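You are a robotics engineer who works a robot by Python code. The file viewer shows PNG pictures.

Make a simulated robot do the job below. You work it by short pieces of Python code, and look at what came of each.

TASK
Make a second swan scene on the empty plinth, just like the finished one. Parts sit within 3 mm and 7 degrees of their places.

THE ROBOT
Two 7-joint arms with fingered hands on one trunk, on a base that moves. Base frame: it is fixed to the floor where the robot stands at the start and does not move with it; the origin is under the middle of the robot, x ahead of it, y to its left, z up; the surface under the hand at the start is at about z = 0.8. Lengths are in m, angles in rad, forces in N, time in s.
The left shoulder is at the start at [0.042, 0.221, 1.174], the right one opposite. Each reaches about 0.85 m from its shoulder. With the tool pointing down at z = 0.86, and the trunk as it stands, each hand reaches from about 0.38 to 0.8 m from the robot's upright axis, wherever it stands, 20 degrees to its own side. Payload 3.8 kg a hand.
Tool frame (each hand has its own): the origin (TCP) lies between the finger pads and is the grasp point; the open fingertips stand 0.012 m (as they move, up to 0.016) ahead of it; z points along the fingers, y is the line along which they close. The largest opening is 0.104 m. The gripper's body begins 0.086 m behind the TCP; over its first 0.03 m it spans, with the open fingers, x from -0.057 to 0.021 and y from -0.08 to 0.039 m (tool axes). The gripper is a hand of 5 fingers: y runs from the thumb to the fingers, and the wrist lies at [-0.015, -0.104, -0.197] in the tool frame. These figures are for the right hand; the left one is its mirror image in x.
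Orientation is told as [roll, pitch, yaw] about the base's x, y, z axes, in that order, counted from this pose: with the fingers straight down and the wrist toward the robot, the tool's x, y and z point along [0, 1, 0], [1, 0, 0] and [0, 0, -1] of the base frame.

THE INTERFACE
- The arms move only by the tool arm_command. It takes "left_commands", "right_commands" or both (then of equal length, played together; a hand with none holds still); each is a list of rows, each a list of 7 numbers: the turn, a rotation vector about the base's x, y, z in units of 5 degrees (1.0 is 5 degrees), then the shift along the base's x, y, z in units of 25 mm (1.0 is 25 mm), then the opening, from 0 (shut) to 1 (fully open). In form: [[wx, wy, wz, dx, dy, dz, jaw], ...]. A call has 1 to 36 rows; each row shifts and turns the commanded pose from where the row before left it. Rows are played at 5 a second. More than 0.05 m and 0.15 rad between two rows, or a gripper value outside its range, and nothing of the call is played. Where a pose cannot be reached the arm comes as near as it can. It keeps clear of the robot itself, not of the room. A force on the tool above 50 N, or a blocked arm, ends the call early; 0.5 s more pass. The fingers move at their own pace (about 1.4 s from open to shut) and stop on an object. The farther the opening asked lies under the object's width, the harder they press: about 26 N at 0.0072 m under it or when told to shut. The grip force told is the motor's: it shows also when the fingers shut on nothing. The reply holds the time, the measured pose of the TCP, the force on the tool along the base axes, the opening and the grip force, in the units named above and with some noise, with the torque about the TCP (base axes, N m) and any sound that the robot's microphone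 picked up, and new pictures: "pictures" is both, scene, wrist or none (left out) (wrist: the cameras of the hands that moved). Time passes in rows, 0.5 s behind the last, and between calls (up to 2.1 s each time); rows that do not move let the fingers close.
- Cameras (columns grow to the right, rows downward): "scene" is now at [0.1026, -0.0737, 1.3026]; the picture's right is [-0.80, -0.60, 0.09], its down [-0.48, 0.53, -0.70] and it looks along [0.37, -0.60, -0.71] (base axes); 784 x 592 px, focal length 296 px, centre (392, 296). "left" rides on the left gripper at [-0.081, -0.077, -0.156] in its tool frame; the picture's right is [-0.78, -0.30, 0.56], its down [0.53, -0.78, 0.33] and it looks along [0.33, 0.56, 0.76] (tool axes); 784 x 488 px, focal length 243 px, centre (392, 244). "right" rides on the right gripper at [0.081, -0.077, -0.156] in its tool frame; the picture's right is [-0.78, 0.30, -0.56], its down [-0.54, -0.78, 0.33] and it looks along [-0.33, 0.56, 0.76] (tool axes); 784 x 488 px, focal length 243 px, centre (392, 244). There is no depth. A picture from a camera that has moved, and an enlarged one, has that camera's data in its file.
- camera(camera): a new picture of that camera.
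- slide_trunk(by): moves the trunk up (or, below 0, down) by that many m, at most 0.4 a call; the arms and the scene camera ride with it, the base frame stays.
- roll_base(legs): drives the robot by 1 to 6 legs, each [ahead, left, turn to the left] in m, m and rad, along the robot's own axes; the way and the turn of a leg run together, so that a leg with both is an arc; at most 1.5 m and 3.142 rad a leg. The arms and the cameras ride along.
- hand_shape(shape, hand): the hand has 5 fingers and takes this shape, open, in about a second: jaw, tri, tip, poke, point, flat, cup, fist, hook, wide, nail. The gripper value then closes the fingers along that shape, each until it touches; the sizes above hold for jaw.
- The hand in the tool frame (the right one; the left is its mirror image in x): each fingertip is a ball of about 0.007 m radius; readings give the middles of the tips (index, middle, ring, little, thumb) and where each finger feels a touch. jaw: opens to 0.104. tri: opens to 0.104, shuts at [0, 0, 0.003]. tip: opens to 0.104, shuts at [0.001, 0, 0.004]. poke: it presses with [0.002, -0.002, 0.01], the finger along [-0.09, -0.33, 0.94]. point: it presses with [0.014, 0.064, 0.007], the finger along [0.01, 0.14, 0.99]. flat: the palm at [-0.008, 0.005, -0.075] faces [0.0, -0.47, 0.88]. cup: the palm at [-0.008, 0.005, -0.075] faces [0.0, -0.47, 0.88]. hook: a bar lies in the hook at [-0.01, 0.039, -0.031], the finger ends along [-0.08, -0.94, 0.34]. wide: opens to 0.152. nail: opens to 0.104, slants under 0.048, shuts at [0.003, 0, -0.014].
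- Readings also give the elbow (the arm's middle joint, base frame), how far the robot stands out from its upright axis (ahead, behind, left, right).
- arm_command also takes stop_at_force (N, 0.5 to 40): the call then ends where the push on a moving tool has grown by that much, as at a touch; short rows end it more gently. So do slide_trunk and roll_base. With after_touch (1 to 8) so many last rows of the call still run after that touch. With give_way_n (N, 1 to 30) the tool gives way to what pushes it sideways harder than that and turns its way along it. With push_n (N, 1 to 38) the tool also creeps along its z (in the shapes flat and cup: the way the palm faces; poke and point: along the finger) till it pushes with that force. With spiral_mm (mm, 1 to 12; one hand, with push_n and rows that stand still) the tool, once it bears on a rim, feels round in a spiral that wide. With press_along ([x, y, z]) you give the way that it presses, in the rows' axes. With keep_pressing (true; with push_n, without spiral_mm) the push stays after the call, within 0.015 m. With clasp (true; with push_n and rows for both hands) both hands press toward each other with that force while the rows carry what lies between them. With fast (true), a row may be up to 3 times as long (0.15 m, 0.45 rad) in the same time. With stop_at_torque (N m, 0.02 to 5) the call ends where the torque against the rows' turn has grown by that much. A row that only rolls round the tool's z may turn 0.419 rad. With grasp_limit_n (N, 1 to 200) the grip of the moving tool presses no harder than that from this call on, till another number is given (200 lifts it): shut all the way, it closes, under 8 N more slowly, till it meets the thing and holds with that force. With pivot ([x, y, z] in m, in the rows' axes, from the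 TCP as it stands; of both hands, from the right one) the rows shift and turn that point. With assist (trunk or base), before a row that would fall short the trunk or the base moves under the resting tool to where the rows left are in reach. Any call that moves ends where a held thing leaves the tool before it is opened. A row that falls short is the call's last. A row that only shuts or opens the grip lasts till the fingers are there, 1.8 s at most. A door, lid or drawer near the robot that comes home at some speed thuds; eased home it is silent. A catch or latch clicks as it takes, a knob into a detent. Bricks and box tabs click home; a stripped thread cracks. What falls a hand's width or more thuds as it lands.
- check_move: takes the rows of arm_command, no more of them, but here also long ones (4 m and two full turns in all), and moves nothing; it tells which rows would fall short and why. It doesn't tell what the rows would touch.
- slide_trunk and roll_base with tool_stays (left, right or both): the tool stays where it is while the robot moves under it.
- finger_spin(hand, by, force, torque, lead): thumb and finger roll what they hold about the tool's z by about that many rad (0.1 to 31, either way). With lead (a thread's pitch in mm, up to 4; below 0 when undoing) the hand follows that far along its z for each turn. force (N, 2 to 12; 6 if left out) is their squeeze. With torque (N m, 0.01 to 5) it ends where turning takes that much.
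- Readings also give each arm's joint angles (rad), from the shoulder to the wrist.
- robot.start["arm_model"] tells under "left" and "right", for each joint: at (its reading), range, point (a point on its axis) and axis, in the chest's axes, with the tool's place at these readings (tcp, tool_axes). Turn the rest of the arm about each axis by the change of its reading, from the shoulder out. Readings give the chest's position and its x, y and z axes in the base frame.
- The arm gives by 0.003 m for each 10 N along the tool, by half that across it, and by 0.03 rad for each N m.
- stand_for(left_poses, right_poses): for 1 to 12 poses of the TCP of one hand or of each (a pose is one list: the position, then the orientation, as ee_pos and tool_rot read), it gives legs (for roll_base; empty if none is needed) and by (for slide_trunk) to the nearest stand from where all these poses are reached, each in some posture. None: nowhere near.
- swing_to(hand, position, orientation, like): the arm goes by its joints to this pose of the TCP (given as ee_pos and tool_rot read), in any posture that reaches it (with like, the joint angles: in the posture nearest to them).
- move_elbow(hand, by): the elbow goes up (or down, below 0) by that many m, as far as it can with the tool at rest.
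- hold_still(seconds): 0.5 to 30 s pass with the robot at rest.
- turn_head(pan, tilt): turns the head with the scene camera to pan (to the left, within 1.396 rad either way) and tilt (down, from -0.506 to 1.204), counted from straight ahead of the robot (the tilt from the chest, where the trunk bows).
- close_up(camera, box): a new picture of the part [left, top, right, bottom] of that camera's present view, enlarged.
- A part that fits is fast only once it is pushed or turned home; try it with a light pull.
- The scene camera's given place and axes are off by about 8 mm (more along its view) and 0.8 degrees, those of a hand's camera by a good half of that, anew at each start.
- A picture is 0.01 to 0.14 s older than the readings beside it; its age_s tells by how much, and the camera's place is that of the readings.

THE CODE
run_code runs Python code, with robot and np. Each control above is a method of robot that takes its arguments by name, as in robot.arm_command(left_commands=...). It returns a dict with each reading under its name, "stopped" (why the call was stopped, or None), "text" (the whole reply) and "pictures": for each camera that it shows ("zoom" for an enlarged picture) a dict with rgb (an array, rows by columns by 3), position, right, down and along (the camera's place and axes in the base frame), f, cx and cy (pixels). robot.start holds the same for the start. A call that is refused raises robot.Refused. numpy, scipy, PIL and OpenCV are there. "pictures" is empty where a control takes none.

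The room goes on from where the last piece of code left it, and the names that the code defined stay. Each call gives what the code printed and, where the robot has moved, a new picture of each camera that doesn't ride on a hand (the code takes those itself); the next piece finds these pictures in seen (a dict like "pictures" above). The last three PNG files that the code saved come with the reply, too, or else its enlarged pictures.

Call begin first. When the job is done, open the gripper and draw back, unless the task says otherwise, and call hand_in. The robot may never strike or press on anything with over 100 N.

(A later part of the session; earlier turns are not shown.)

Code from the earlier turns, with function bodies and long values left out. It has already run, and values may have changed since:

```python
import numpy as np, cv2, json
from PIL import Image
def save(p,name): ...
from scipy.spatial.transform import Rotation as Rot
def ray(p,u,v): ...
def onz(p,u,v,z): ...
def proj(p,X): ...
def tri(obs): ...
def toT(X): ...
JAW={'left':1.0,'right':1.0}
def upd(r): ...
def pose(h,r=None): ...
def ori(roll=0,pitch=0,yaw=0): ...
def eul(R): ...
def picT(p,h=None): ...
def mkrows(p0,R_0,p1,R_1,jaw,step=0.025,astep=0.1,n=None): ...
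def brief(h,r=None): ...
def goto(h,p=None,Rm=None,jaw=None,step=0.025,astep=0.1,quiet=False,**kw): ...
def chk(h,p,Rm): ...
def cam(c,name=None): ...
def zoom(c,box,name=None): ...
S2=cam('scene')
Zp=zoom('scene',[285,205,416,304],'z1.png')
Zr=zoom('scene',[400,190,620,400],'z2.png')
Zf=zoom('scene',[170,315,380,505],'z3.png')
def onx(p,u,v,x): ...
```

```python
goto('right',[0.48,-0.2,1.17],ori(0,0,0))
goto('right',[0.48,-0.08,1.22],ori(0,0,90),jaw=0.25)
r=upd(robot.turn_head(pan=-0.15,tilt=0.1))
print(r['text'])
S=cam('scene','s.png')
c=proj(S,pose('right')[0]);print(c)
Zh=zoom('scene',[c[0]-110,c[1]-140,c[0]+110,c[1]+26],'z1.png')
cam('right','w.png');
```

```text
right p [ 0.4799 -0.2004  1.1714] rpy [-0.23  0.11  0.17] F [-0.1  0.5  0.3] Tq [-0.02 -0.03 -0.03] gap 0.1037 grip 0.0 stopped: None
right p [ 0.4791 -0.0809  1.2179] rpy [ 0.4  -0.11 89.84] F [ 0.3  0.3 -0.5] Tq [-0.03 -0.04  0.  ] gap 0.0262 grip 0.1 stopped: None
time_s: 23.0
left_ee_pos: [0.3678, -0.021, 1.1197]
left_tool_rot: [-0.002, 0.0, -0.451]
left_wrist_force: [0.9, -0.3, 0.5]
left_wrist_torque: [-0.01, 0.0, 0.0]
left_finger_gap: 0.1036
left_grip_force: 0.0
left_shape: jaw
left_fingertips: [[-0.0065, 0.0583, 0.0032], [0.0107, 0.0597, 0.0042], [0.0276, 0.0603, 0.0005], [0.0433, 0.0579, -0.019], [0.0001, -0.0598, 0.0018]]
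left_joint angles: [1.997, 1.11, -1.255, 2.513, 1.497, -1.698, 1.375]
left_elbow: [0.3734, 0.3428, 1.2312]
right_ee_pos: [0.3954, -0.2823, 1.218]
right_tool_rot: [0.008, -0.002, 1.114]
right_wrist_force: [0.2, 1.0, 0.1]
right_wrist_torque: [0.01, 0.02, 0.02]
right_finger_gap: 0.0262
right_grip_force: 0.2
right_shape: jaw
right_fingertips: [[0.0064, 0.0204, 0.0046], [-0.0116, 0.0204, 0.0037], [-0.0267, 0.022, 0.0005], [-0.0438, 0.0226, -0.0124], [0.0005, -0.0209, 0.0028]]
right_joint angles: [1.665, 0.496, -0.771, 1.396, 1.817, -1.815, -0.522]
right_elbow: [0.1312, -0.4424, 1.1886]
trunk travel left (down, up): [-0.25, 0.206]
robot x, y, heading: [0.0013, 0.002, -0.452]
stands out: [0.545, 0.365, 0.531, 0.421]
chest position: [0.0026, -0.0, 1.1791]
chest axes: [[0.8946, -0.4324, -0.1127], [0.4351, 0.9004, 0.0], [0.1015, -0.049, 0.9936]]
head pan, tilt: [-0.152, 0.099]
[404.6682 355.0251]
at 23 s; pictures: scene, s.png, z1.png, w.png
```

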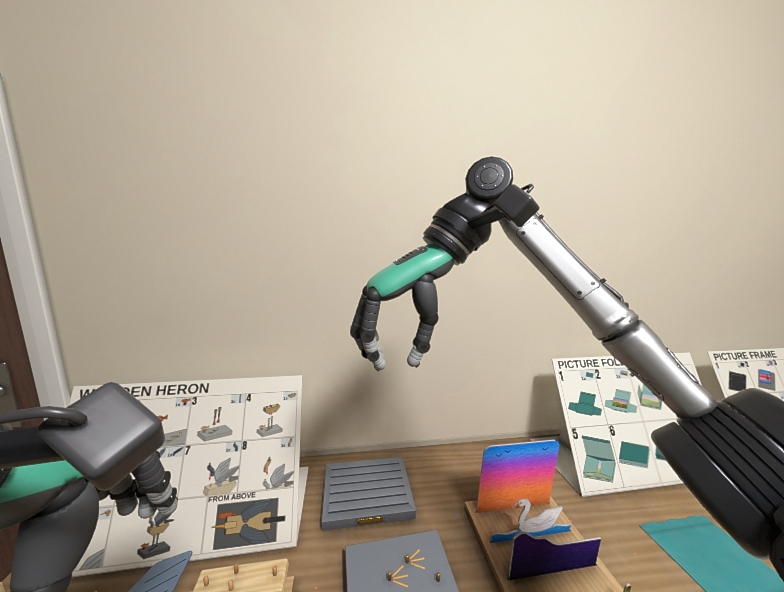

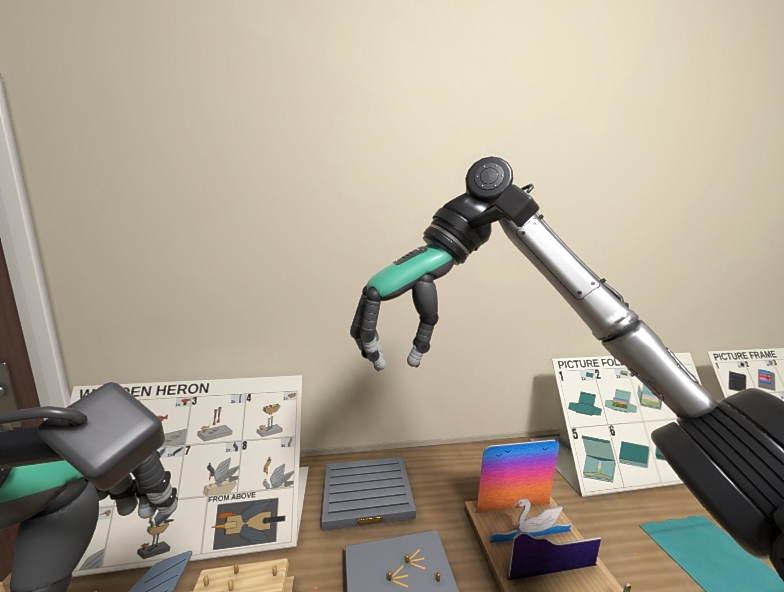

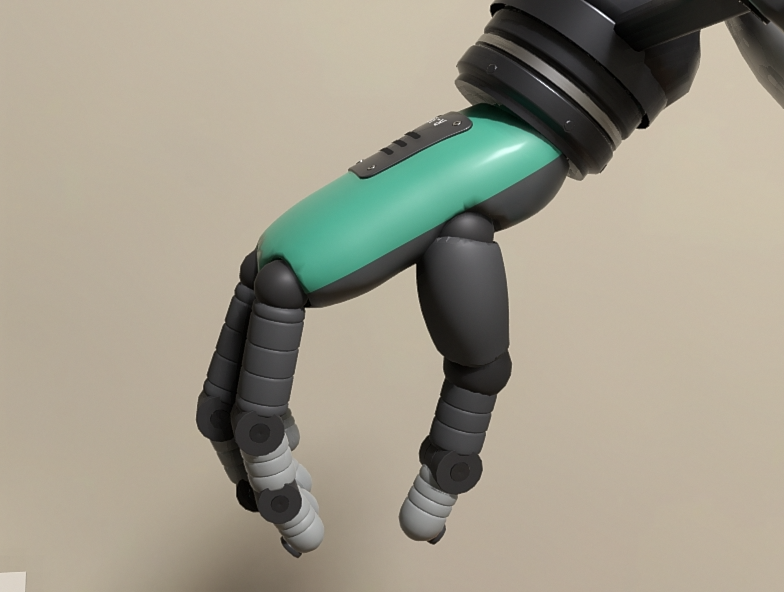

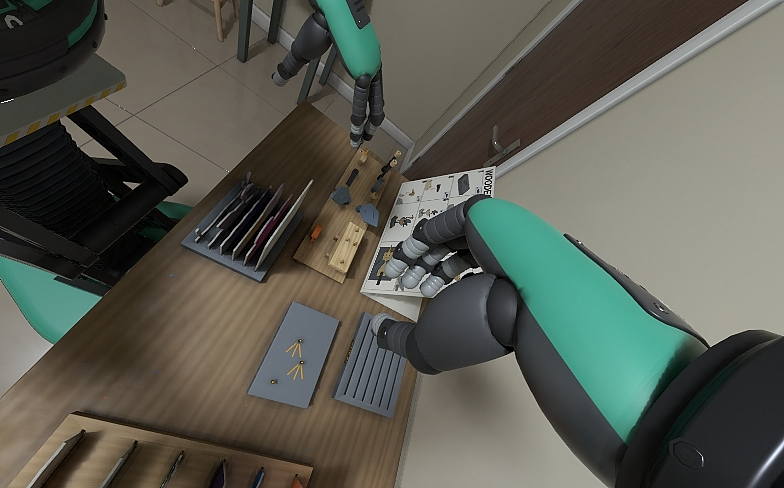

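```python
def rectify(p,O,U,V,ur,vr,res=0.00025):
    us=np.arange(ur[0],ur[1],res);vs=np.arange(vr[0],vr[1],res)
    X=np.array(O)[None,None]+us[None,:,None]*np.array(U)+vs[:,None,None]*np.array(V)
    uv=proj(p,X.reshape(-1,3)).reshape(len(vs),len(us),2).astype(np.float32)-PIXOFF
    return cv2.remap(np.ascontiguousarray(p['rgb']),uv[...,0],uv[...,1],cv2.INTER_CUBIC)
PIXOFF=0.5
def grid(im,ur,vr,res,d=0.01,col=(255,0,0)):
    im=im.copy();ov=im.copy()
    for u in np.arange(np.ceil(ur[0]/d-1e-6)*d,ur[1],d):
        x=int(round((u-ur[0])/res));cv2.line(ov,(x,0),(x,im.shape[0]),col,1)
    for v in np.arange(np.ceil(vr[0]/d-1e-6)*d,vr[1],d):
        y=int(round((v-vr[0])/res));cv2.line(ov,(0,y),(im.shape[1],y),col,1)
    im=cv2.addWeighted(im,0.65,ov,0.35,0)
    for u in np.arange(np.ceil(ur[0]/d-1e-6)*d,ur[1],d):
        x=int(round((u-ur[0])/res));cv2.putText(im,str(int(round(u*1000))),(x+1,10),cv2.FONT_HERSHEY_PLAIN,0.8,(255,255,0),1)
    for v in np.arange(np.ceil(vr[0]/d-1e-6)*d,vr[1],d):
        y=int(round((v-vr[0])/res));cv2.putText(im,str(int(round(v*1000))),(1,y-2),cv2.FONT_HERSHEY_PLAIN,0.8,(255,255,0),1)
    return im
p,_=pose('right')
xa=S['position']-(p+[0,0,0.03]);xa/=np.linalg.norm(xa)
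ya=np.cross([0,0,-1.],xa);ya/=np.linalg.norm(ya);za=np.cross(xa,ya)
Rv=np.stack([xa,ya,za],1);print(eul(Rv))
goto('right',p,Rv)
def prof():
    p,Rm=pose('right');S=cam('scene');c=proj(S,p-Rm[:,2]*0.045)
    z=zoom('scene',[c[0]-90,c[1]-68,c[0]+90,c[1]+68])
    ur=(-0.06,0.07);vr=(-0.11,0.02)
    return grid(rectify(z,p,Rm[:,1],Rm[:,2],ur,vr,0.00025),ur,vr,0.00025)
def setjaw(h,j,n=2,**kw):
    JAW[h]=j
    return upd(robot.arm_command(**{h+'_commands':[[0,0,0,0,0,0,j]]*n},**kw))
for sh in ['jaw','tri','tip']:
    upd(robot.hand_shape(shape=sh,hand='right'))
    o=[]
    for j in [0.16,0.035]:
        r=setjaw('right',j,4);print(sh,r['right_finger_gap'],r['right_fingertips'])
        o.append(prof())
    Image.fromarray(np.hstack(o)).save(sh+'.png')
```

```text
[18.7449  0.     78.5018]
right p [ 0.4779 -0.0818  1.2184] rpy [18.68 -0.17 78.44] F [ 0.3  0.5 -0.3] Tq [0.03 0.01 0.  ] gap 0.0262 grip 0.1 stopped: None
jaw 0.0179 [[0.0056, 0.0143, 0.0037], [-0.011, 0.0151, 0.0024], [-0.027, 0.0166, -0.0001], [-0.043, 0.0186, -0.0114], [-0.0003, -0.0161, 0.0032]]
jaw 0.0037 [[0.0057, 0.0089, 0.0047], [-0.0115, 0.0096, 0.0038], [-0.0266, 0.0092, -0.0001], [-0.0434, 0.012, -0.0122], [-0.0005, -0.011, 0.0026]]
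tri 0.0176 [[0.0094, 0.0149, 0.0046], [-0.0096, 0.0151, 0.0029], [-0.0251, -0.0071, -0.0556], [-0.0352, -0.0074, -0.0617], [0.0002, -0.0163, 0.0026]]
tri 0.0034 [[0.0088, 0.0088, 0.0038], [-0.0096, 0.0085, 0.0037], [-0.0244, -0.0073, -0.0556], [-0.0367, -0.0081, -0.0624], [0.0002, -0.0091, 0.0024]]
tip 0.0152 [[0.0011, 0.0148, 0.0039], [-0.0094, -0.0035, -0.0472], [-0.0244, -0.0073, -0.0556], [-0.0359, -0.0079, -0.0621], [-0.0007, -0.0173, 0.0031]]
tip 0.0033 [[0.0012, 0.0091, 0.0048], [-0.0094, -0.0035, -0.0472], [-0.0244, -0.0073, -0.0556], [-0.0368, -0.008, -0.0621], [-0.0001, -0.009, 0.0026]]
at 39 s; pictures: scene, jaw.png, tri.png, tip.png
```

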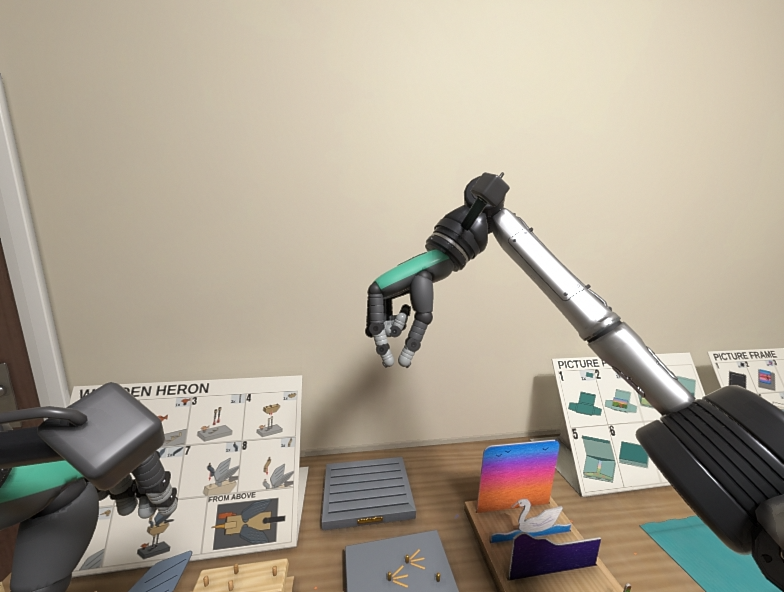

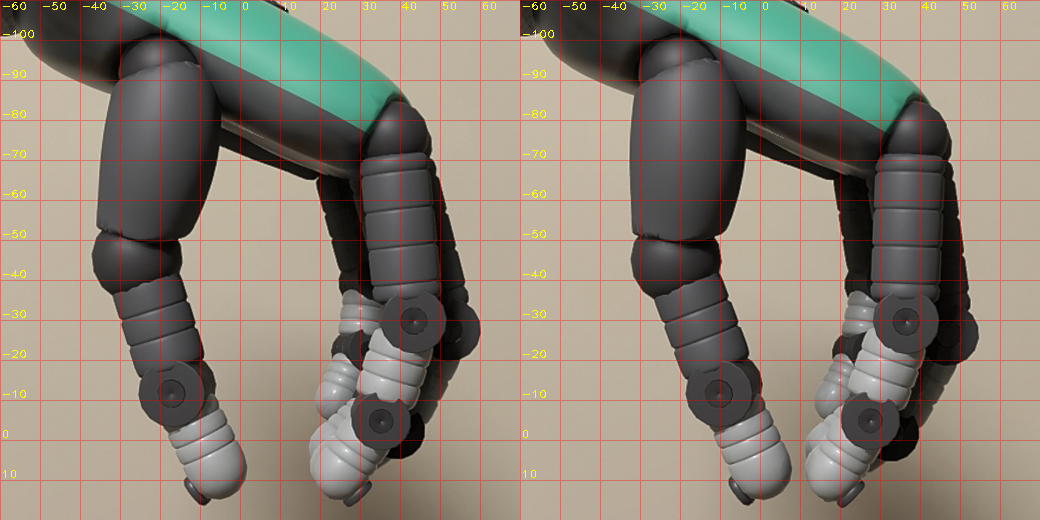

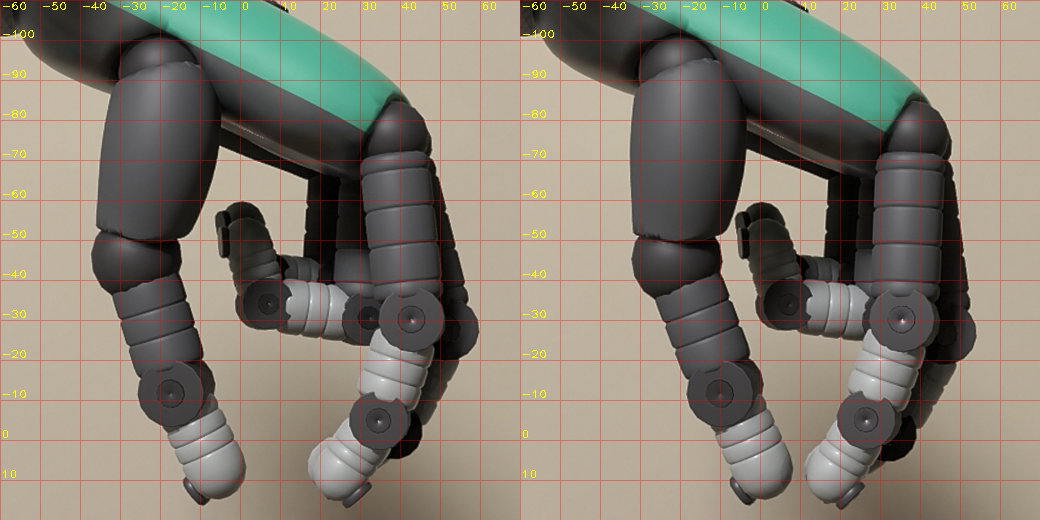

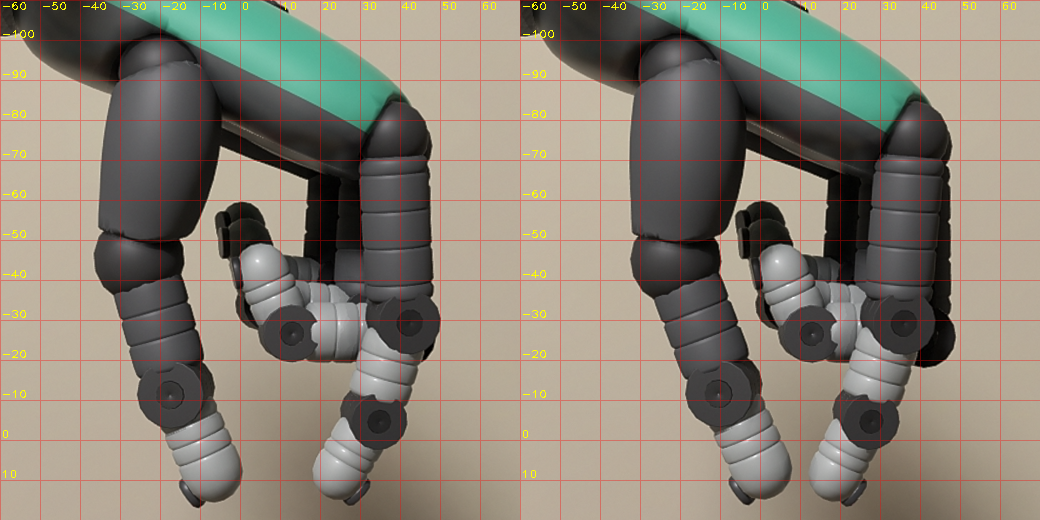

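```python
upd(robot.hand_shape(shape='jaw',hand='right'))
setjaw('right',0.2)
upd(robot.turn_head(pan=-0.25,tilt=0.7))
VIEWS=[]
def hires(c,k=2):
    # mosaic of k x k enlarged tiles
    W,H=(784,592) if c=='scene' else (784,488)
    base=cam(c)
    big=np.zeros((H*k,W*k,3),np.uint8)
    for i in range(k):
        for j in range(k):
            z=zoom(c,[i*W/k,j*H/k,(i+1)*W/k,(j+1)*H/k])
            assert z['rgb'].shape[:2]==(H,W),z['rgb'].shape
            big[j*H:(j+1)*H,i*W:(i+1)*W]=z['rgb']
            if i==0 and j==0: z0=z
    q=dict(z0);q['rgb']=big
    return q
def settle(h,t=0.5):
    return upd(robot.hold_still(seconds=t))
for p,o in [([0.52,-0.15,1.08],(0,0,80)),([0.56,-0.14,1.02],(0,0,45)),([0.58,-0.14,1.0],(0,0,0))]:
    goto('right',p,ori(*o)); settle('right')
    v=hires('right'); VIEWS.append(v); print(v['f'],v['cx'],v['cy'])
    Image.fromarray(v['rgb']).save(f'v{len(VIEWS)}.png')
```

```text
right p [ 0.5191 -0.1505  1.0804] rpy [ 0.23  0.11 80.04] F [-1.   0.6  0.2] Tq [0.   0.04 0.03] gap 0.0212 grip 0.0 stopped: None
486.4 784.0 488.0
right p [ 0.561  -0.1393  1.0191] rpy [-0.29  0.   44.86] F [0.3 0.6 1.1] Tq [ 0.01 -0.    0.05] gap 0.0212 grip 0.0 stopped: None
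486.4 784.0 488.0
right p [ 0.5809 -0.1405  1.0012] rpy [ 0.34 -0.17 -0.11] F [-0.4  0.4 -0.5] Tq [-0.02  0.01  0.01] gap 0.0212 grip 0.0 stopped: None
486.4 784.0 488.0
at 51 s; pictures: scene, v1.png, v2.png, v3.png
```

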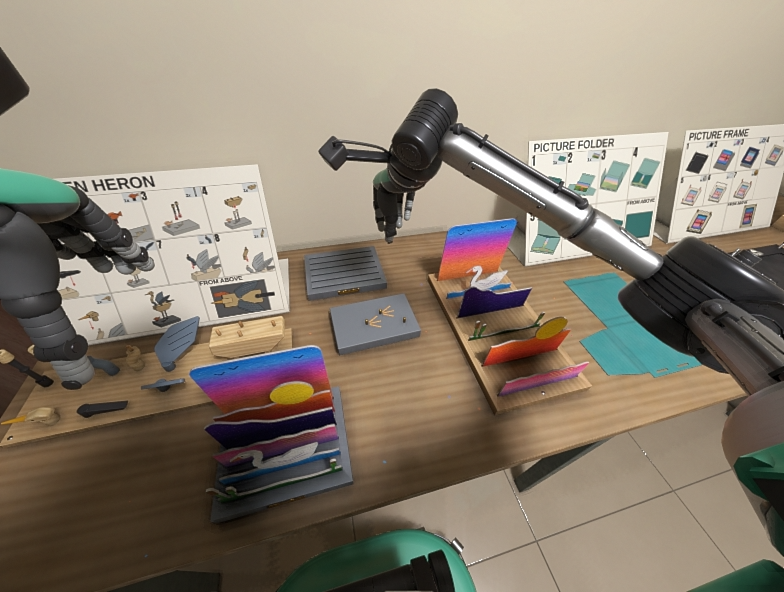

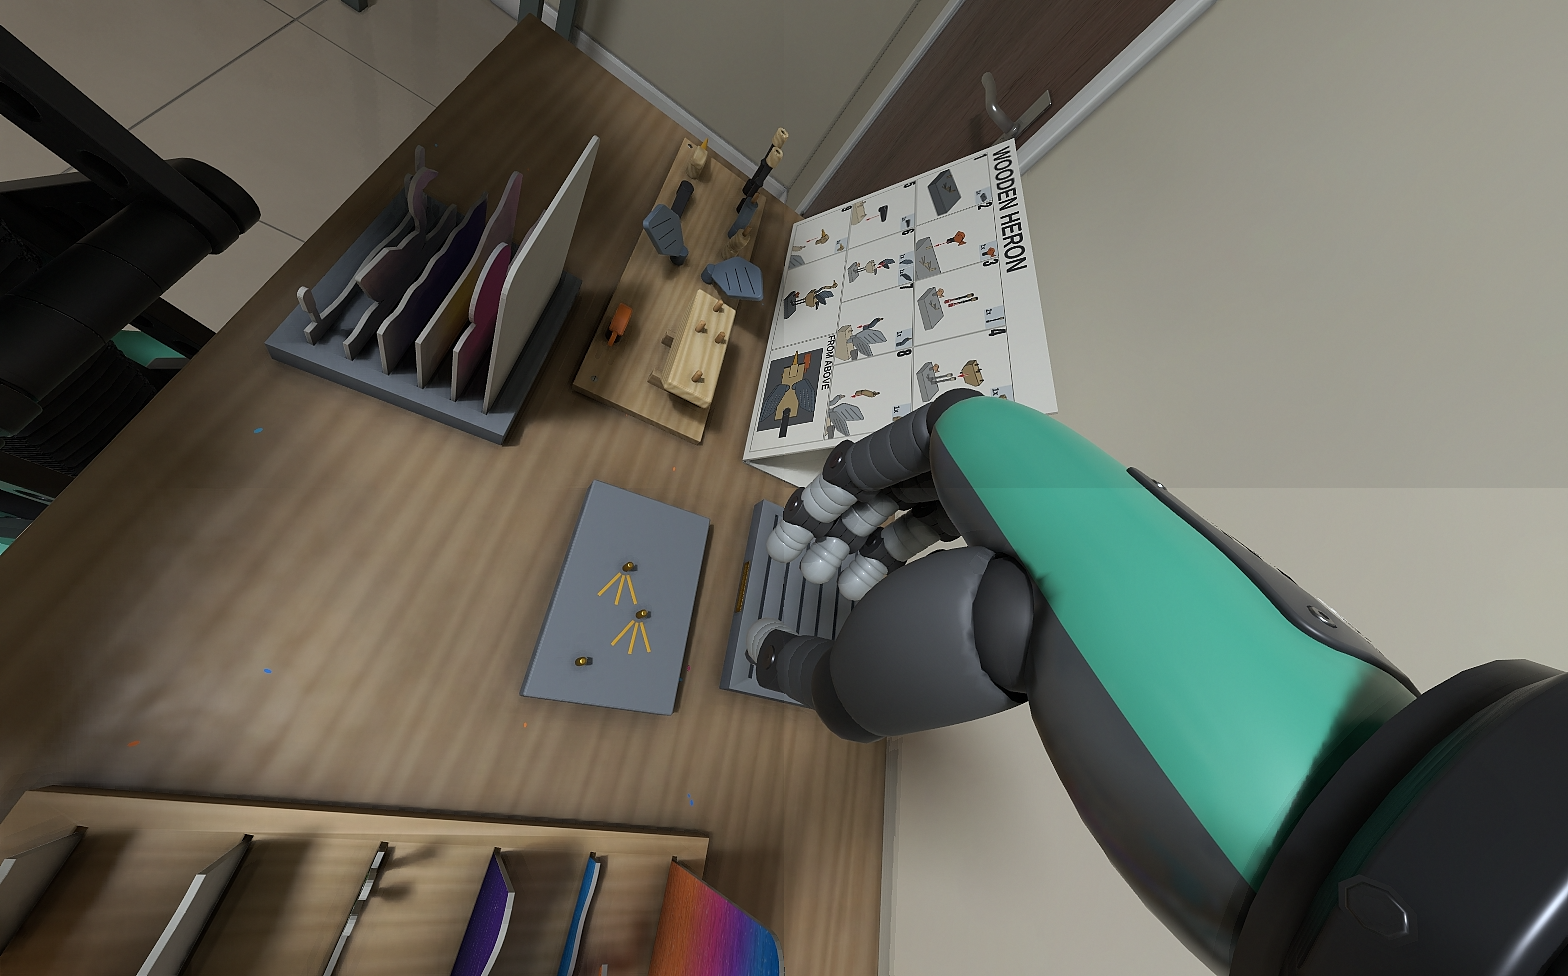

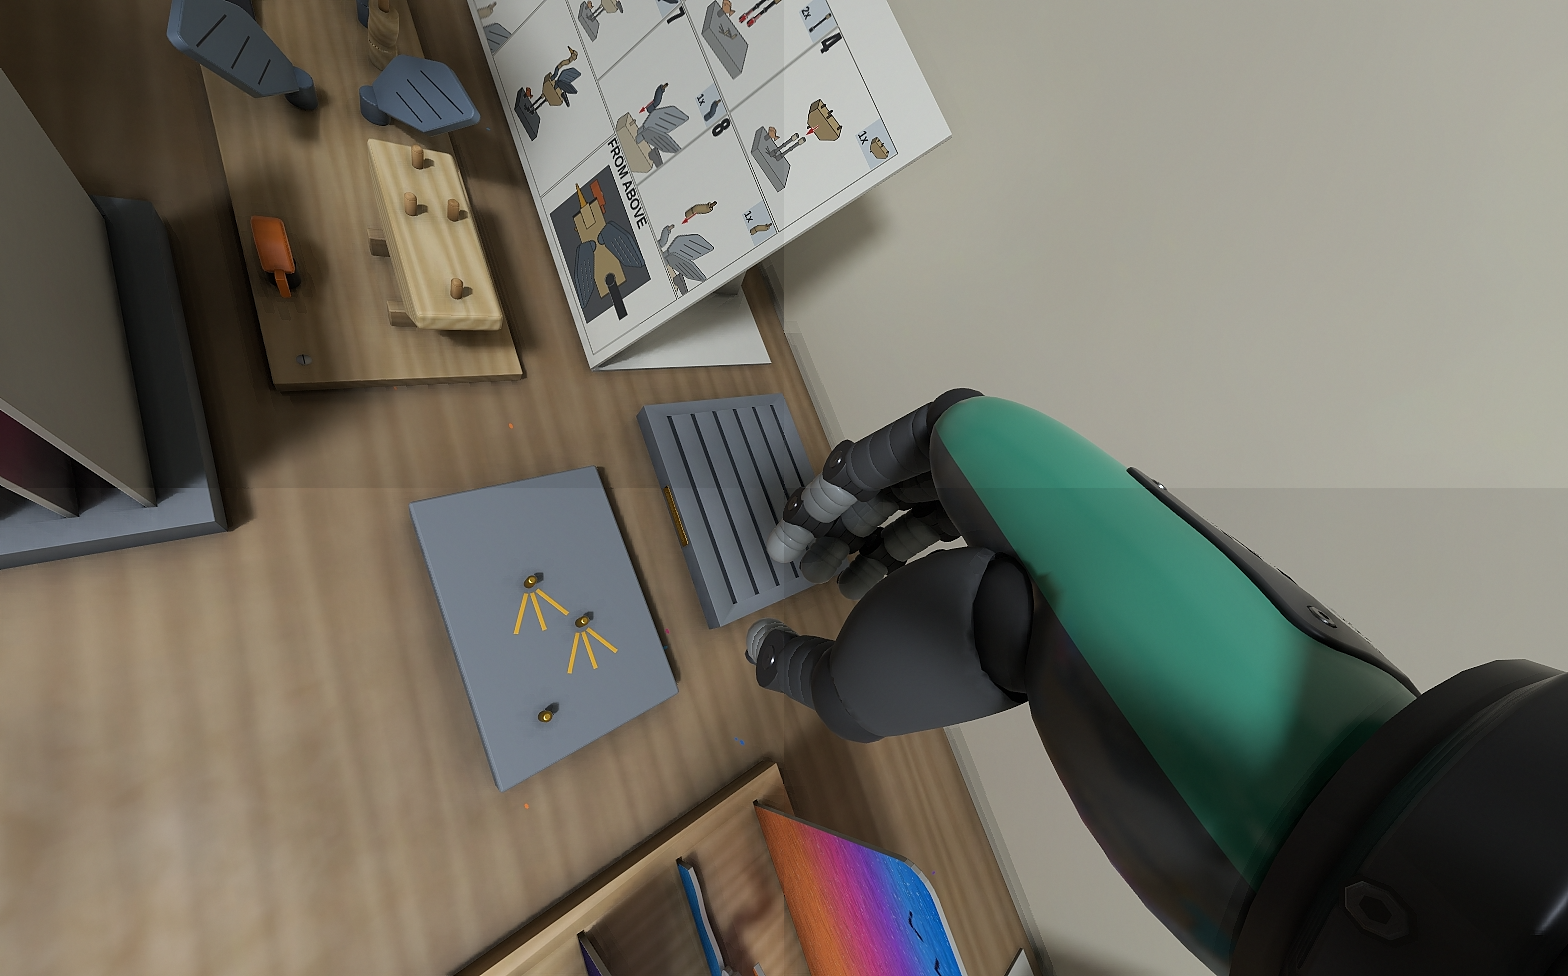

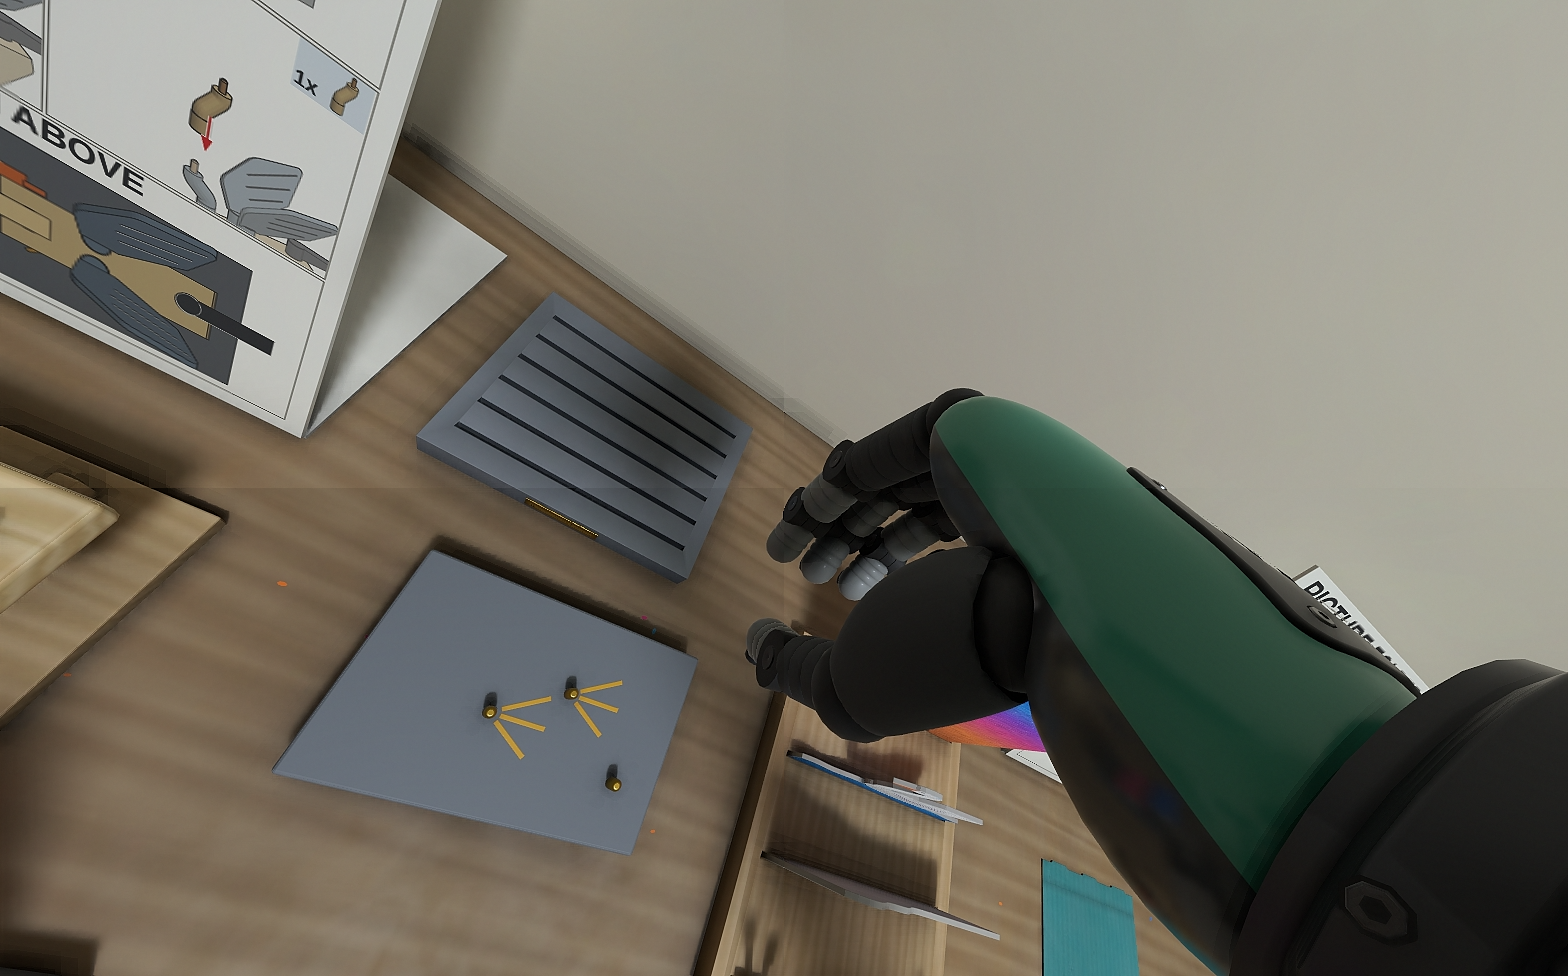

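```python
for p,o in [([0.62,-0.12,0.93],(0,0,10)),([0.62,-0.17,1.02],(0,20,0)),([0.60,-0.2,1.05],(-20,0,-20)),([0.52,-0.25,1.06],(0,-15,0)),([0.52,-0.30,1.06],(15,0,40)),([0.50,-0.36,1.06],(0,0,90)),([0.48,-0.40,1.05],(0,0,0))]:
    t=chk('right',p,ori(*o))
    if not t.startswith('every'): print(p,o,t); continue
    goto('right',p,ori(*o)); settle('right')
    v=hires('right'); VIEWS.append(v)
    Image.fromarray(v['rgb']).save(f'v{len(VIEWS)}.png')
print(len(VIEWS))
```

```text
right p [ 0.6198 -0.1183  0.9304] rpy [-0.11  0.17 10.03] F [ 0.8 -0.6 -0.1] Tq [ 0.03 -0.03  0.01] gap 0.0212 grip 0.1 stopped: None
right p [ 0.6187 -0.1703  1.0209] rpy [-0.06 20.23  0.11] F [-0.2 -0.3 -0.2] Tq [-0.04  0.01  0.01] gap 0.0212 grip 0.1 stopped: None
right p [ 0.601  -0.2015  1.0503] rpy [-19.71  -0.06 -20.28] F [1.3 0.1 0.6] Tq [-0.02 -0.01 -0.02] gap 0.0212 grip 0.0 stopped: None
right p [ 0.5195 -0.2485  1.0605] rpy [ -0.52 -15.36   0.23] F [ 0.4  0.4 -0.2] Tq [ 0.05 -0.01  0.03] gap 0.0212 grip 0.1 stopped: None
right p [ 0.5193 -0.2991  1.0612] rpy [15.53  0.11 40.05] F [-0.2 -0.1  0. ] Tq [ 0.02 -0.01  0.04] gap 0.0212 grip 0.0 stopped: None
right p [ 0.5004 -0.3604  1.0588] rpy [-0.4  -0.06 89.95] F [ 0.6 -0.4 -0.6] Tq [ 0.02 -0.04 -0.01] gap 0.0212 grip 0.0 stopped: None
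right p [ 0.4826 -0.4007  1.0501] rpy [0.17 0.06 0.17] F [-0.4  0.3  0.3] Tq [-0.01  0.02  0.03] gap 0.0212 grip 0.1 stopped: None
10
at 69 s; pictures: scene, v8.png, v9.png, v10.png
```

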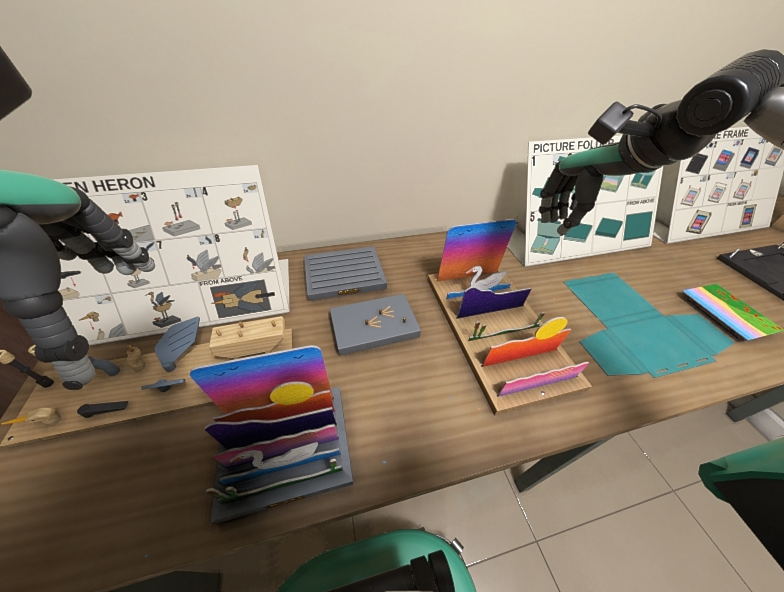

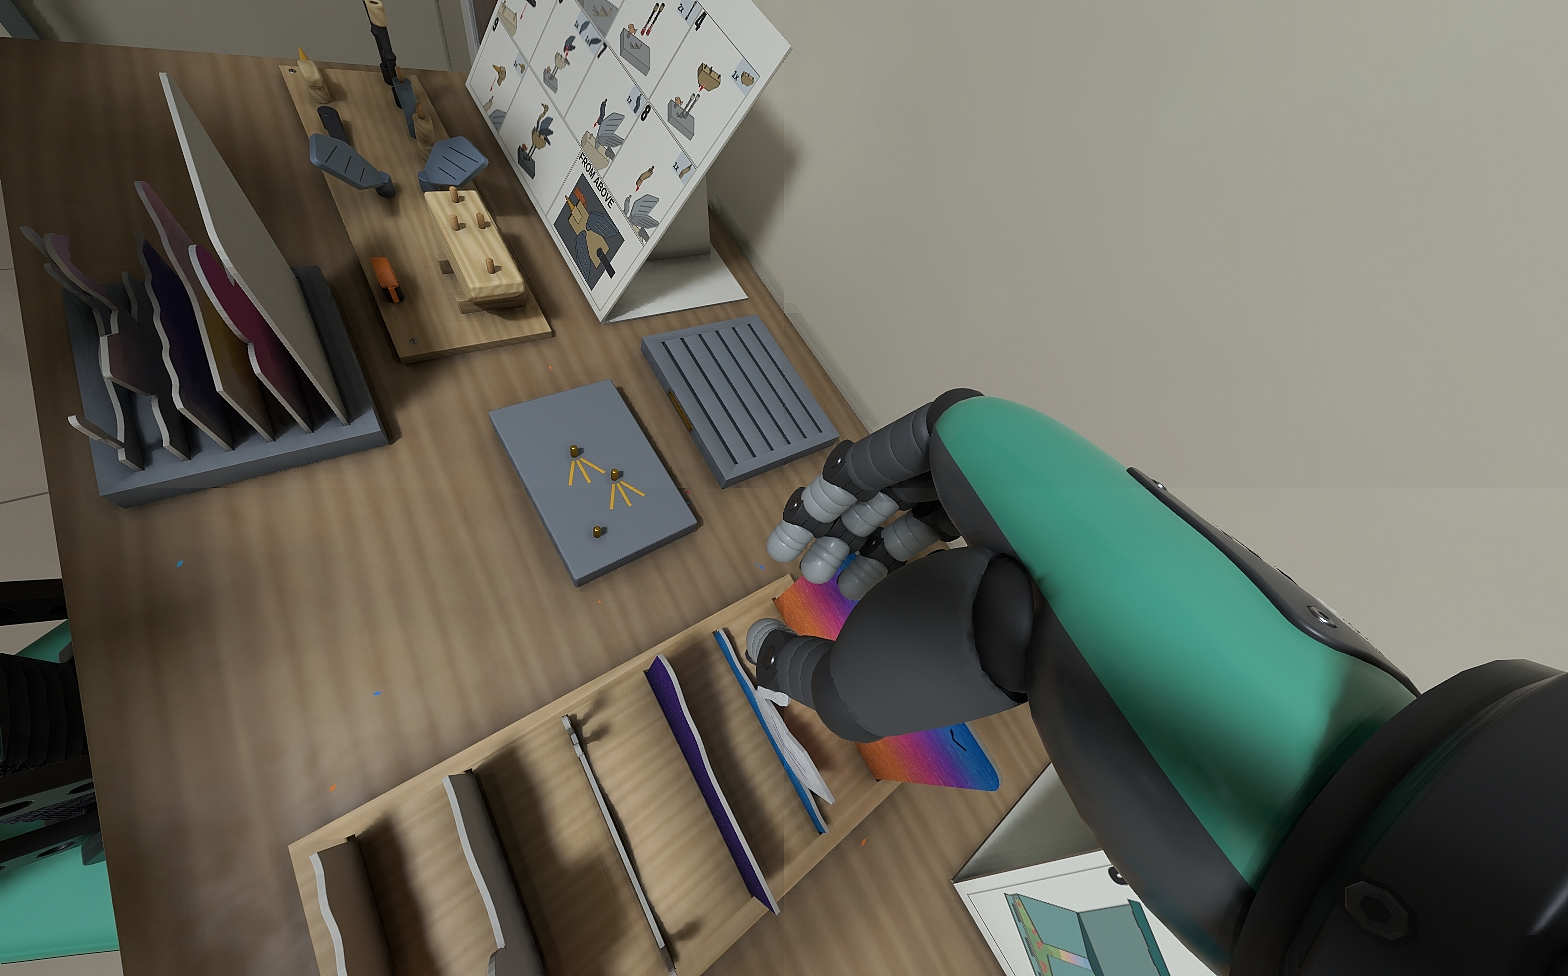

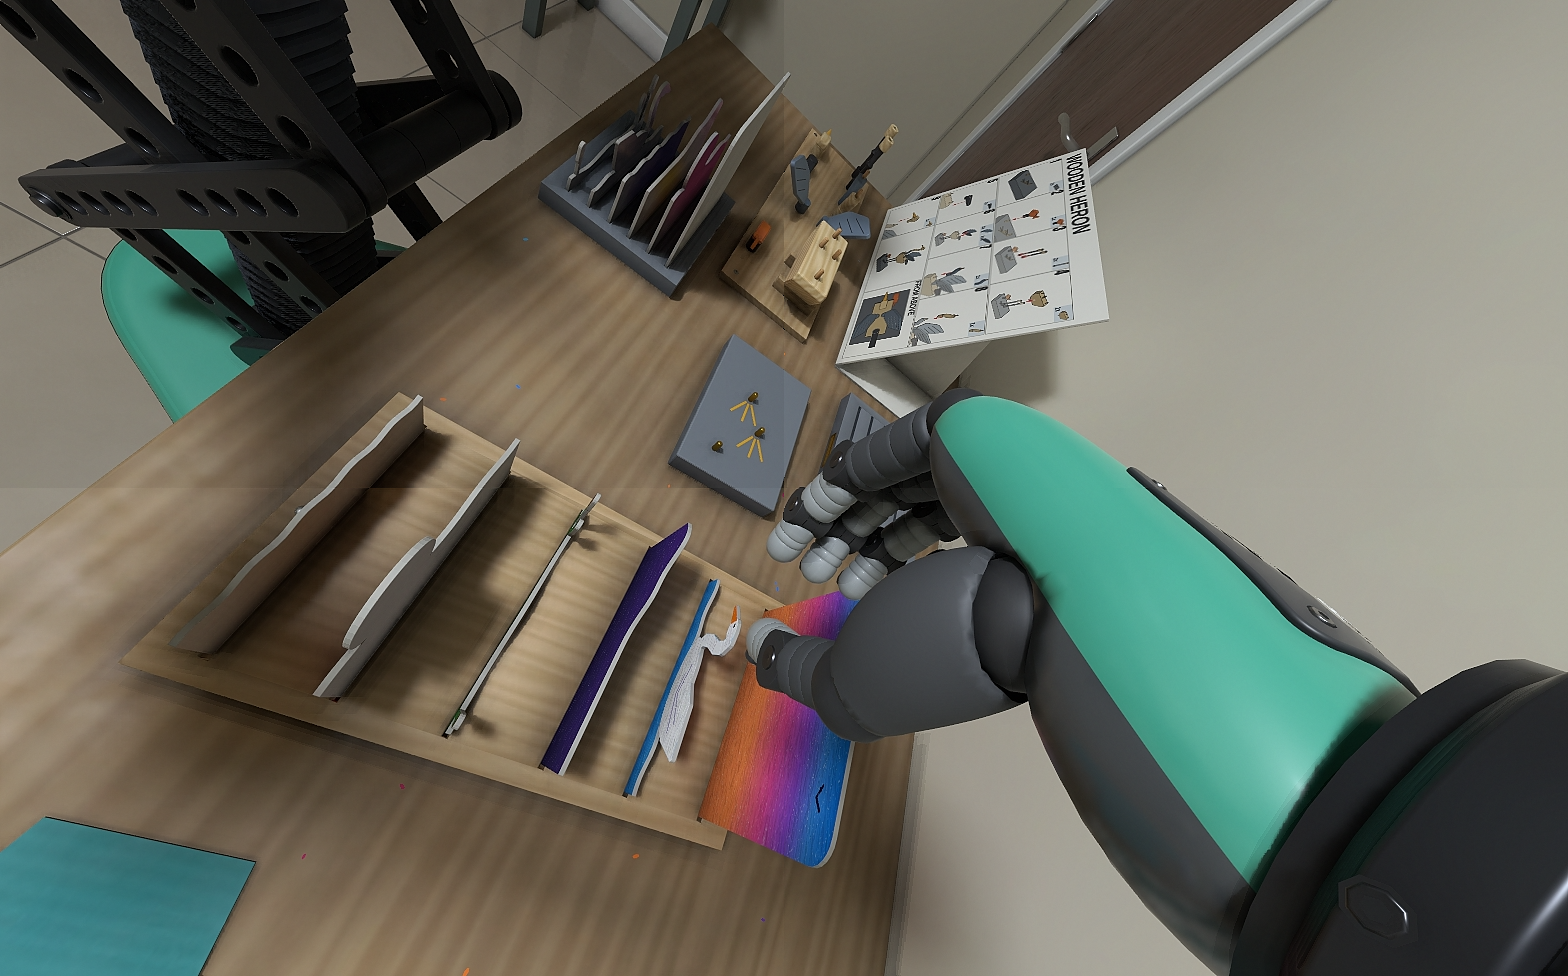

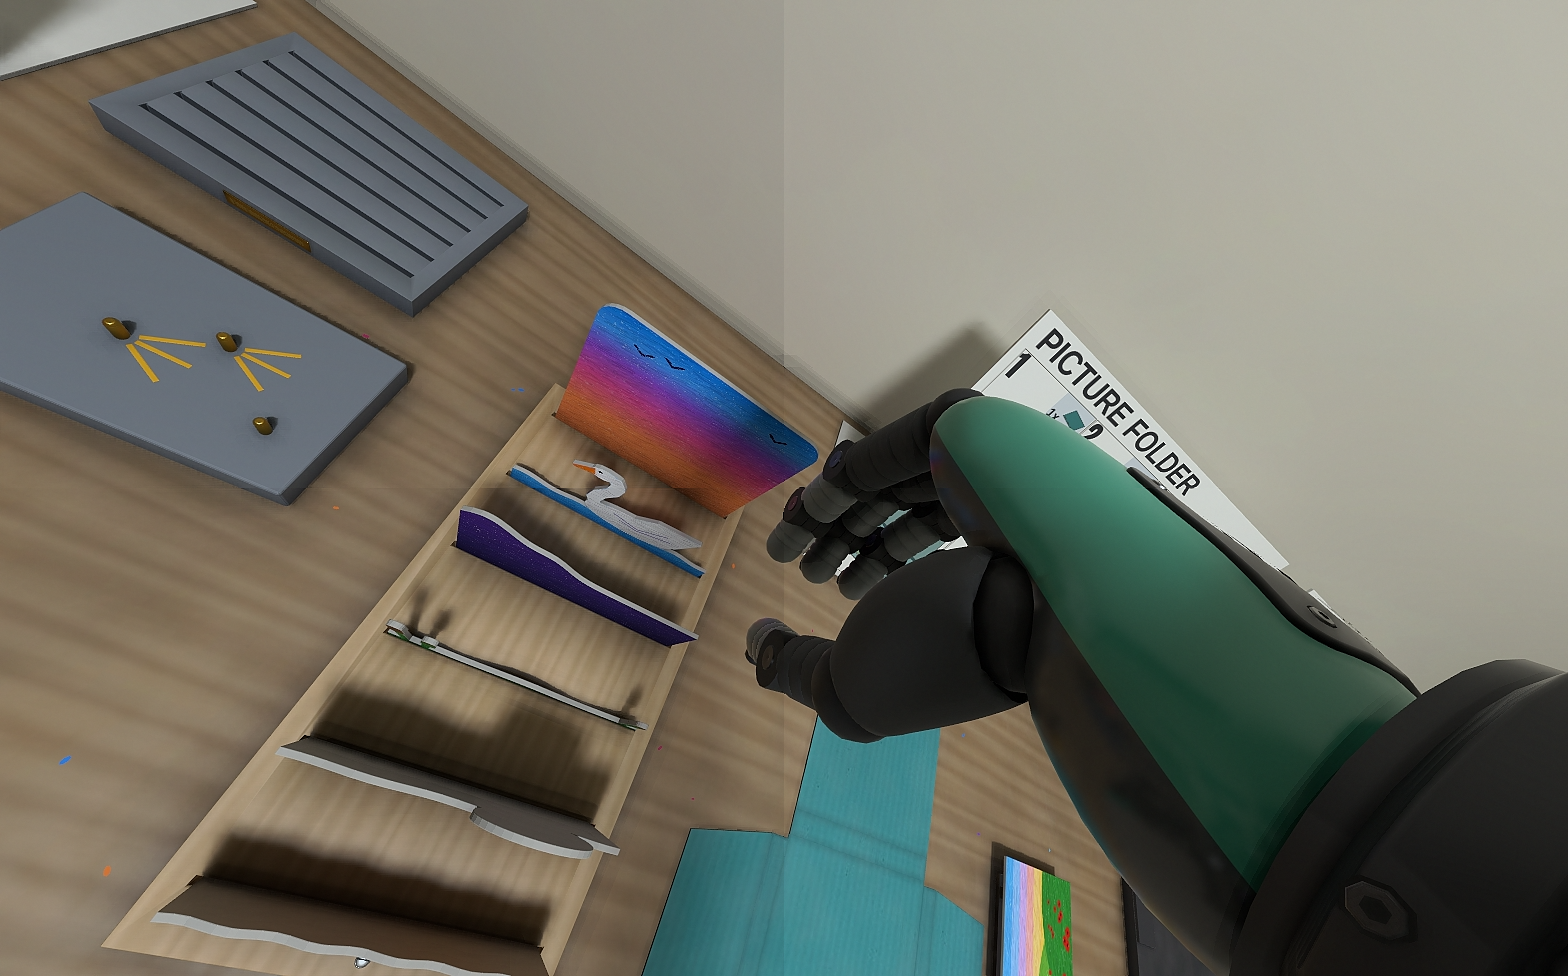

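```python
from scipy.optimize import least_squares
OBS={
0:dict(A1=(599,595),A2=(617,604),A3=(635,603),B1=(613,645),B2=(633,654),B3=(650,652),o1=(525,725),b1=(267,671),c1=(258,430),o2=(674,468)),
1:dict(A1=(516,633),A2=(545,629),A3=(567,614),B1=(570,672),B2=(596,668),B3=(616,651),o1=(526,806),o2=(511,426),FL=(646,407),BL=(780,394)),
2:dict(A1=(522,757),A2=(544,730),A3=(551,698),B1=(600,736),B2=(617,711),B3=(622,683),o1=(652,831),o2=(282,583),FL=(417,437),BL=(555,294),BR=(751,429)),
7:dict(A1=(570,485),A2=(589,482),A3=(604,472),B1=(611,508),B2=(629,505),B3=(643,495),o1=(599,602),b1=(377,693),c1=(180,563),o3=(333,788),BL=(755,316),o4=(864,842)),
8:dict(A1=(731,409),A2=(744,419),A3=(756,423),B1=(738,446),B2=(750,457),B3=(762,461),o1=(668,486),b1=(517,386),c1=(525,239),o3=(443,399),o4=(635,856)),
9:dict(A1=(157,381),A2=(191,367),A3=(205,345),B1=(260,390),B2=(289,377),B3=(300,356),o1=(336,508),b1=(65,760),o3=(107,871),o4=(733,566),FL=(90,103),BL=(294,33),BR=(527,208))}
def corr(p,c):
    q=dict(p);C=np.stack([p['right'],p['down'],p['along']],1)
    U,_,Vt=np.linalg.svd(C);C=U@Vt
    q['position']=p['position']+C@c[3:6]
    C=C@Rot.from_rotvec(c[:3]).as_matrix()
    q['right'],q['down'],q['along']=C.T
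    if len(c)>6:q['f']=p['f']*(1+c[6])
    return q
def BA(V,OBS,c0=None,nf=6):
    names=sorted({n for o in OBS.values() for n in o if sum(n in oo for oo in OBS.values())>=2})
    c0=np.zeros(nf) if c0 is None else np.r_[c0,np.zeros(nf)][:nf]
    X0=[tri([(corr(V[i],c0),*o[n]) for i,o in OBS.items() if n in o])[0] for n in names]
    def res(x):
        X=x[nf:].reshape(-1,3);out=[]
        for i,o in OBS.items():
            ks=[k for k,n in enumerate(names) if n in o]
            if ks: out.append((proj(corr(V[i],x[:nf]),X[ks])-np.array([o[names[k]] for k in ks])).ravel())
        return np.concatenate(out)
    s=least_squares(res,np.r_[c0,np.ravel(X0)],loss='soft_l1',f_scale=0.7,x_scale=0.001)
    J=s.jac;cov=np.linalg.inv(J.T@J)*np.mean(s.fun**2)
    print('rms',np.sqrt(np.mean(s.fun**2)),'med',np.median(np.abs(s.fun)),'n',len(s.fun)//2,'c',s.x[:nf],'sd',np.sqrt(np.diag(cov))[:nf])
    return s.x[:nf],dict(zip(names,s.x[nf:].reshape(-1,3)))
CR,PT=BA(VIEWS,OBS)
for n,x in PT.items():print(n,x)
```

```text
rms 0.9232444265366372 med 0.39598849900494315 n 67 c [-0.0007 -0.009   0.0072 -0.0009 -0.0005  0.016 ] sd [0.0025 0.0024 0.0018 0.0013 0.0012 0.001 ]
A1 [ 0.5024 -0.1137  0.8263]
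A2 [ 0.5172 -0.1169  0.827 ]
A3 [ 0.5317 -0.1121  0.8273]
B1 [ 0.524  -0.1462  0.8269]
B2 [ 0.539  -0.1495  0.8264]
B3 [ 0.5533 -0.1446  0.8267]
BL [0.7693 0.026  0.8274]
BR [ 0.7783 -0.1529  0.8193]
FL [0.6269 0.025  0.825 ]
b1 [ 0.3408 -0.2044  0.7986]
c1 [ 0.2633 -0.0675  0.7978]
o1 [ 0.4888 -0.2091  0.798 ]
o2 [0.5352 0.0283 0.8033]
o3 [ 0.3096 -0.2489  0.8025]
o4 [ 0.5907 -0.4714  0.799 ]
at 69 s; pictures: none, as the robot has not moved
```

```python
for i in range(3):
    p=cam('right');print(p['position'],p['along'],p['right'])
CR7,PT7=BA(VIEWS,OBS,CR,7)
for n,x in PT7.items():print(n,x)
for i,o in OBS.items():
    q=corr(VIEWS[i],CR7)
    print(i,{n:tuple(np.round(proj(q,PT7[n])-o[n],1)) for n in o if np.abs(proj(q,PT7[n])-o[n]).max()>1.2})
for v in VIEWS:
    p,Rm=v['pose'];print(Rm.T@(v['position']-p),Rm.T@v['along'],Rm.T@v['right'])
```

```text
[ 0.4052 -0.3207  1.2059] [ 0.5553 -0.3292 -0.7638] [ 0.3009 -0.7767  0.5534]
[ 0.4052 -0.3207  1.2059] [ 0.5553 -0.3292 -0.7638] [ 0.3009 -0.7767  0.5534]
[ 0.4052 -0.3207  1.2059] [ 0.5553 -0.3292 -0.7638] [ 0.3009 -0.7767  0.5534]
rms 0.9018390008143152 med 0.36951868056121384 n 67 c [ 0.0002 -0.0078  0.0067 -0.0024 -0.0001  0.0137  0.0101] sd [0.0023 0.0023 0.0017 0.0014 0.0012 0.0015 0.0051]
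A1 [ 0.5022 -0.1132  0.825 ]
A2 [ 0.517  -0.1165  0.8256]
A3 [ 0.5316 -0.1117  0.8258]
B1 [ 0.5239 -0.1458  0.8254]
B2 [ 0.5389 -0.1491  0.8249]
B3 [ 0.5533 -0.1442  0.8252]
BL [0.7698 0.0264 0.8254]
BR [ 0.7792 -0.1528  0.817 ]
FL [0.6269 0.0256 0.8233]
b1 [ 0.3407 -0.2041  0.7981]
c1 [ 0.2636 -0.0674  0.797 ]
o1 [ 0.4889 -0.2087  0.7966]
o2 [0.535  0.029  0.8018]
o3 [ 0.3089 -0.248   0.7997]
o4 [ 0.5911 -0.4709  0.7971]
0 {'A1': (np.float64(-1.9), np.float64(0.0)), 'A2': (np.float64(-2.6), np.float64(0.5)), 'B1': (np.float64(-2.3), np.float64(-0.4)), 'B2': (np.float64(-5.0), np.float64(-0.1)), 'B3': (np.float64(-2.5), np.float64(-0.1)), 'o1': (np.float64(-1.9), np.float64(0.3)), 'b1': (np.float64(-1.8), np.float64(-0.6)), 'o2': (np.float64(-0.6), np.float64(1.2))}
1 {'FL': (np.float64(-1.2), np.float64(-0.3)), 'BL': (np.float64(3.0), np.float64(0.7))}
2 {}
7 {'BL': (np.float64(1.1), np.float64(-2.4))}
8 {'A2': (np.float64(-1.3), np.float64(1.0)), 'A3': (np.float64(-0.0), np.float64(1.8)), 'o4': (np.float64(1.3), np.float64(0.2))}
9 {'o4': (np.float64(-0.5), np.float64(1.3))}
[ 0.0801 -0.0771 -0.1558] [-0.3336  0.5569  0.7606] [-0.7764  0.2951 -0.5568]
[ 0.081  -0.0771 -0.1544] [-0.3342  0.5561  0.761 ] [-0.776   0.2961 -0.5571]
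[ 0.0808 -0.078  -0.1543] [-0.3359  0.5544  0.7614] [-0.776   0.2953 -0.5573]
[ 0.0791 -0.0763 -0.1551] [-0.3334  0.555   0.762 ] [-0.7756  0.2979 -0.5564]
[ 0.0816 -0.0756 -0.1552] [-0.334   0.555   0.7618] [-0.7771  0.2953 -0.5558]
[ 0.0836 -0.0782 -0.1543] [-0.3357  0.5539  0.7619] [-0.7741  0.2986 -0.5584]
[ 0.083  -0.076  -0.1551] [-0.334   0.5553  0.7618] [-0.7758  0.297  -0.5567]
[ 0.081  -0.0772 -0.1549] [-0.3348  0.5553  0.7614] [-0.7752  0.2971 -0.5576]
[ 0.0808 -0.0763 -0.1552] [-0.3338  0.5553  0.7616] [-0.7766  0.296  -0.5562]
[ 0.081  -0.0772 -0.1554] [-0.3347  0.555   0.7616] [-0.7748  0.298  -0.5576]
at 69 s; pictures: none, as the robot has not moved
```

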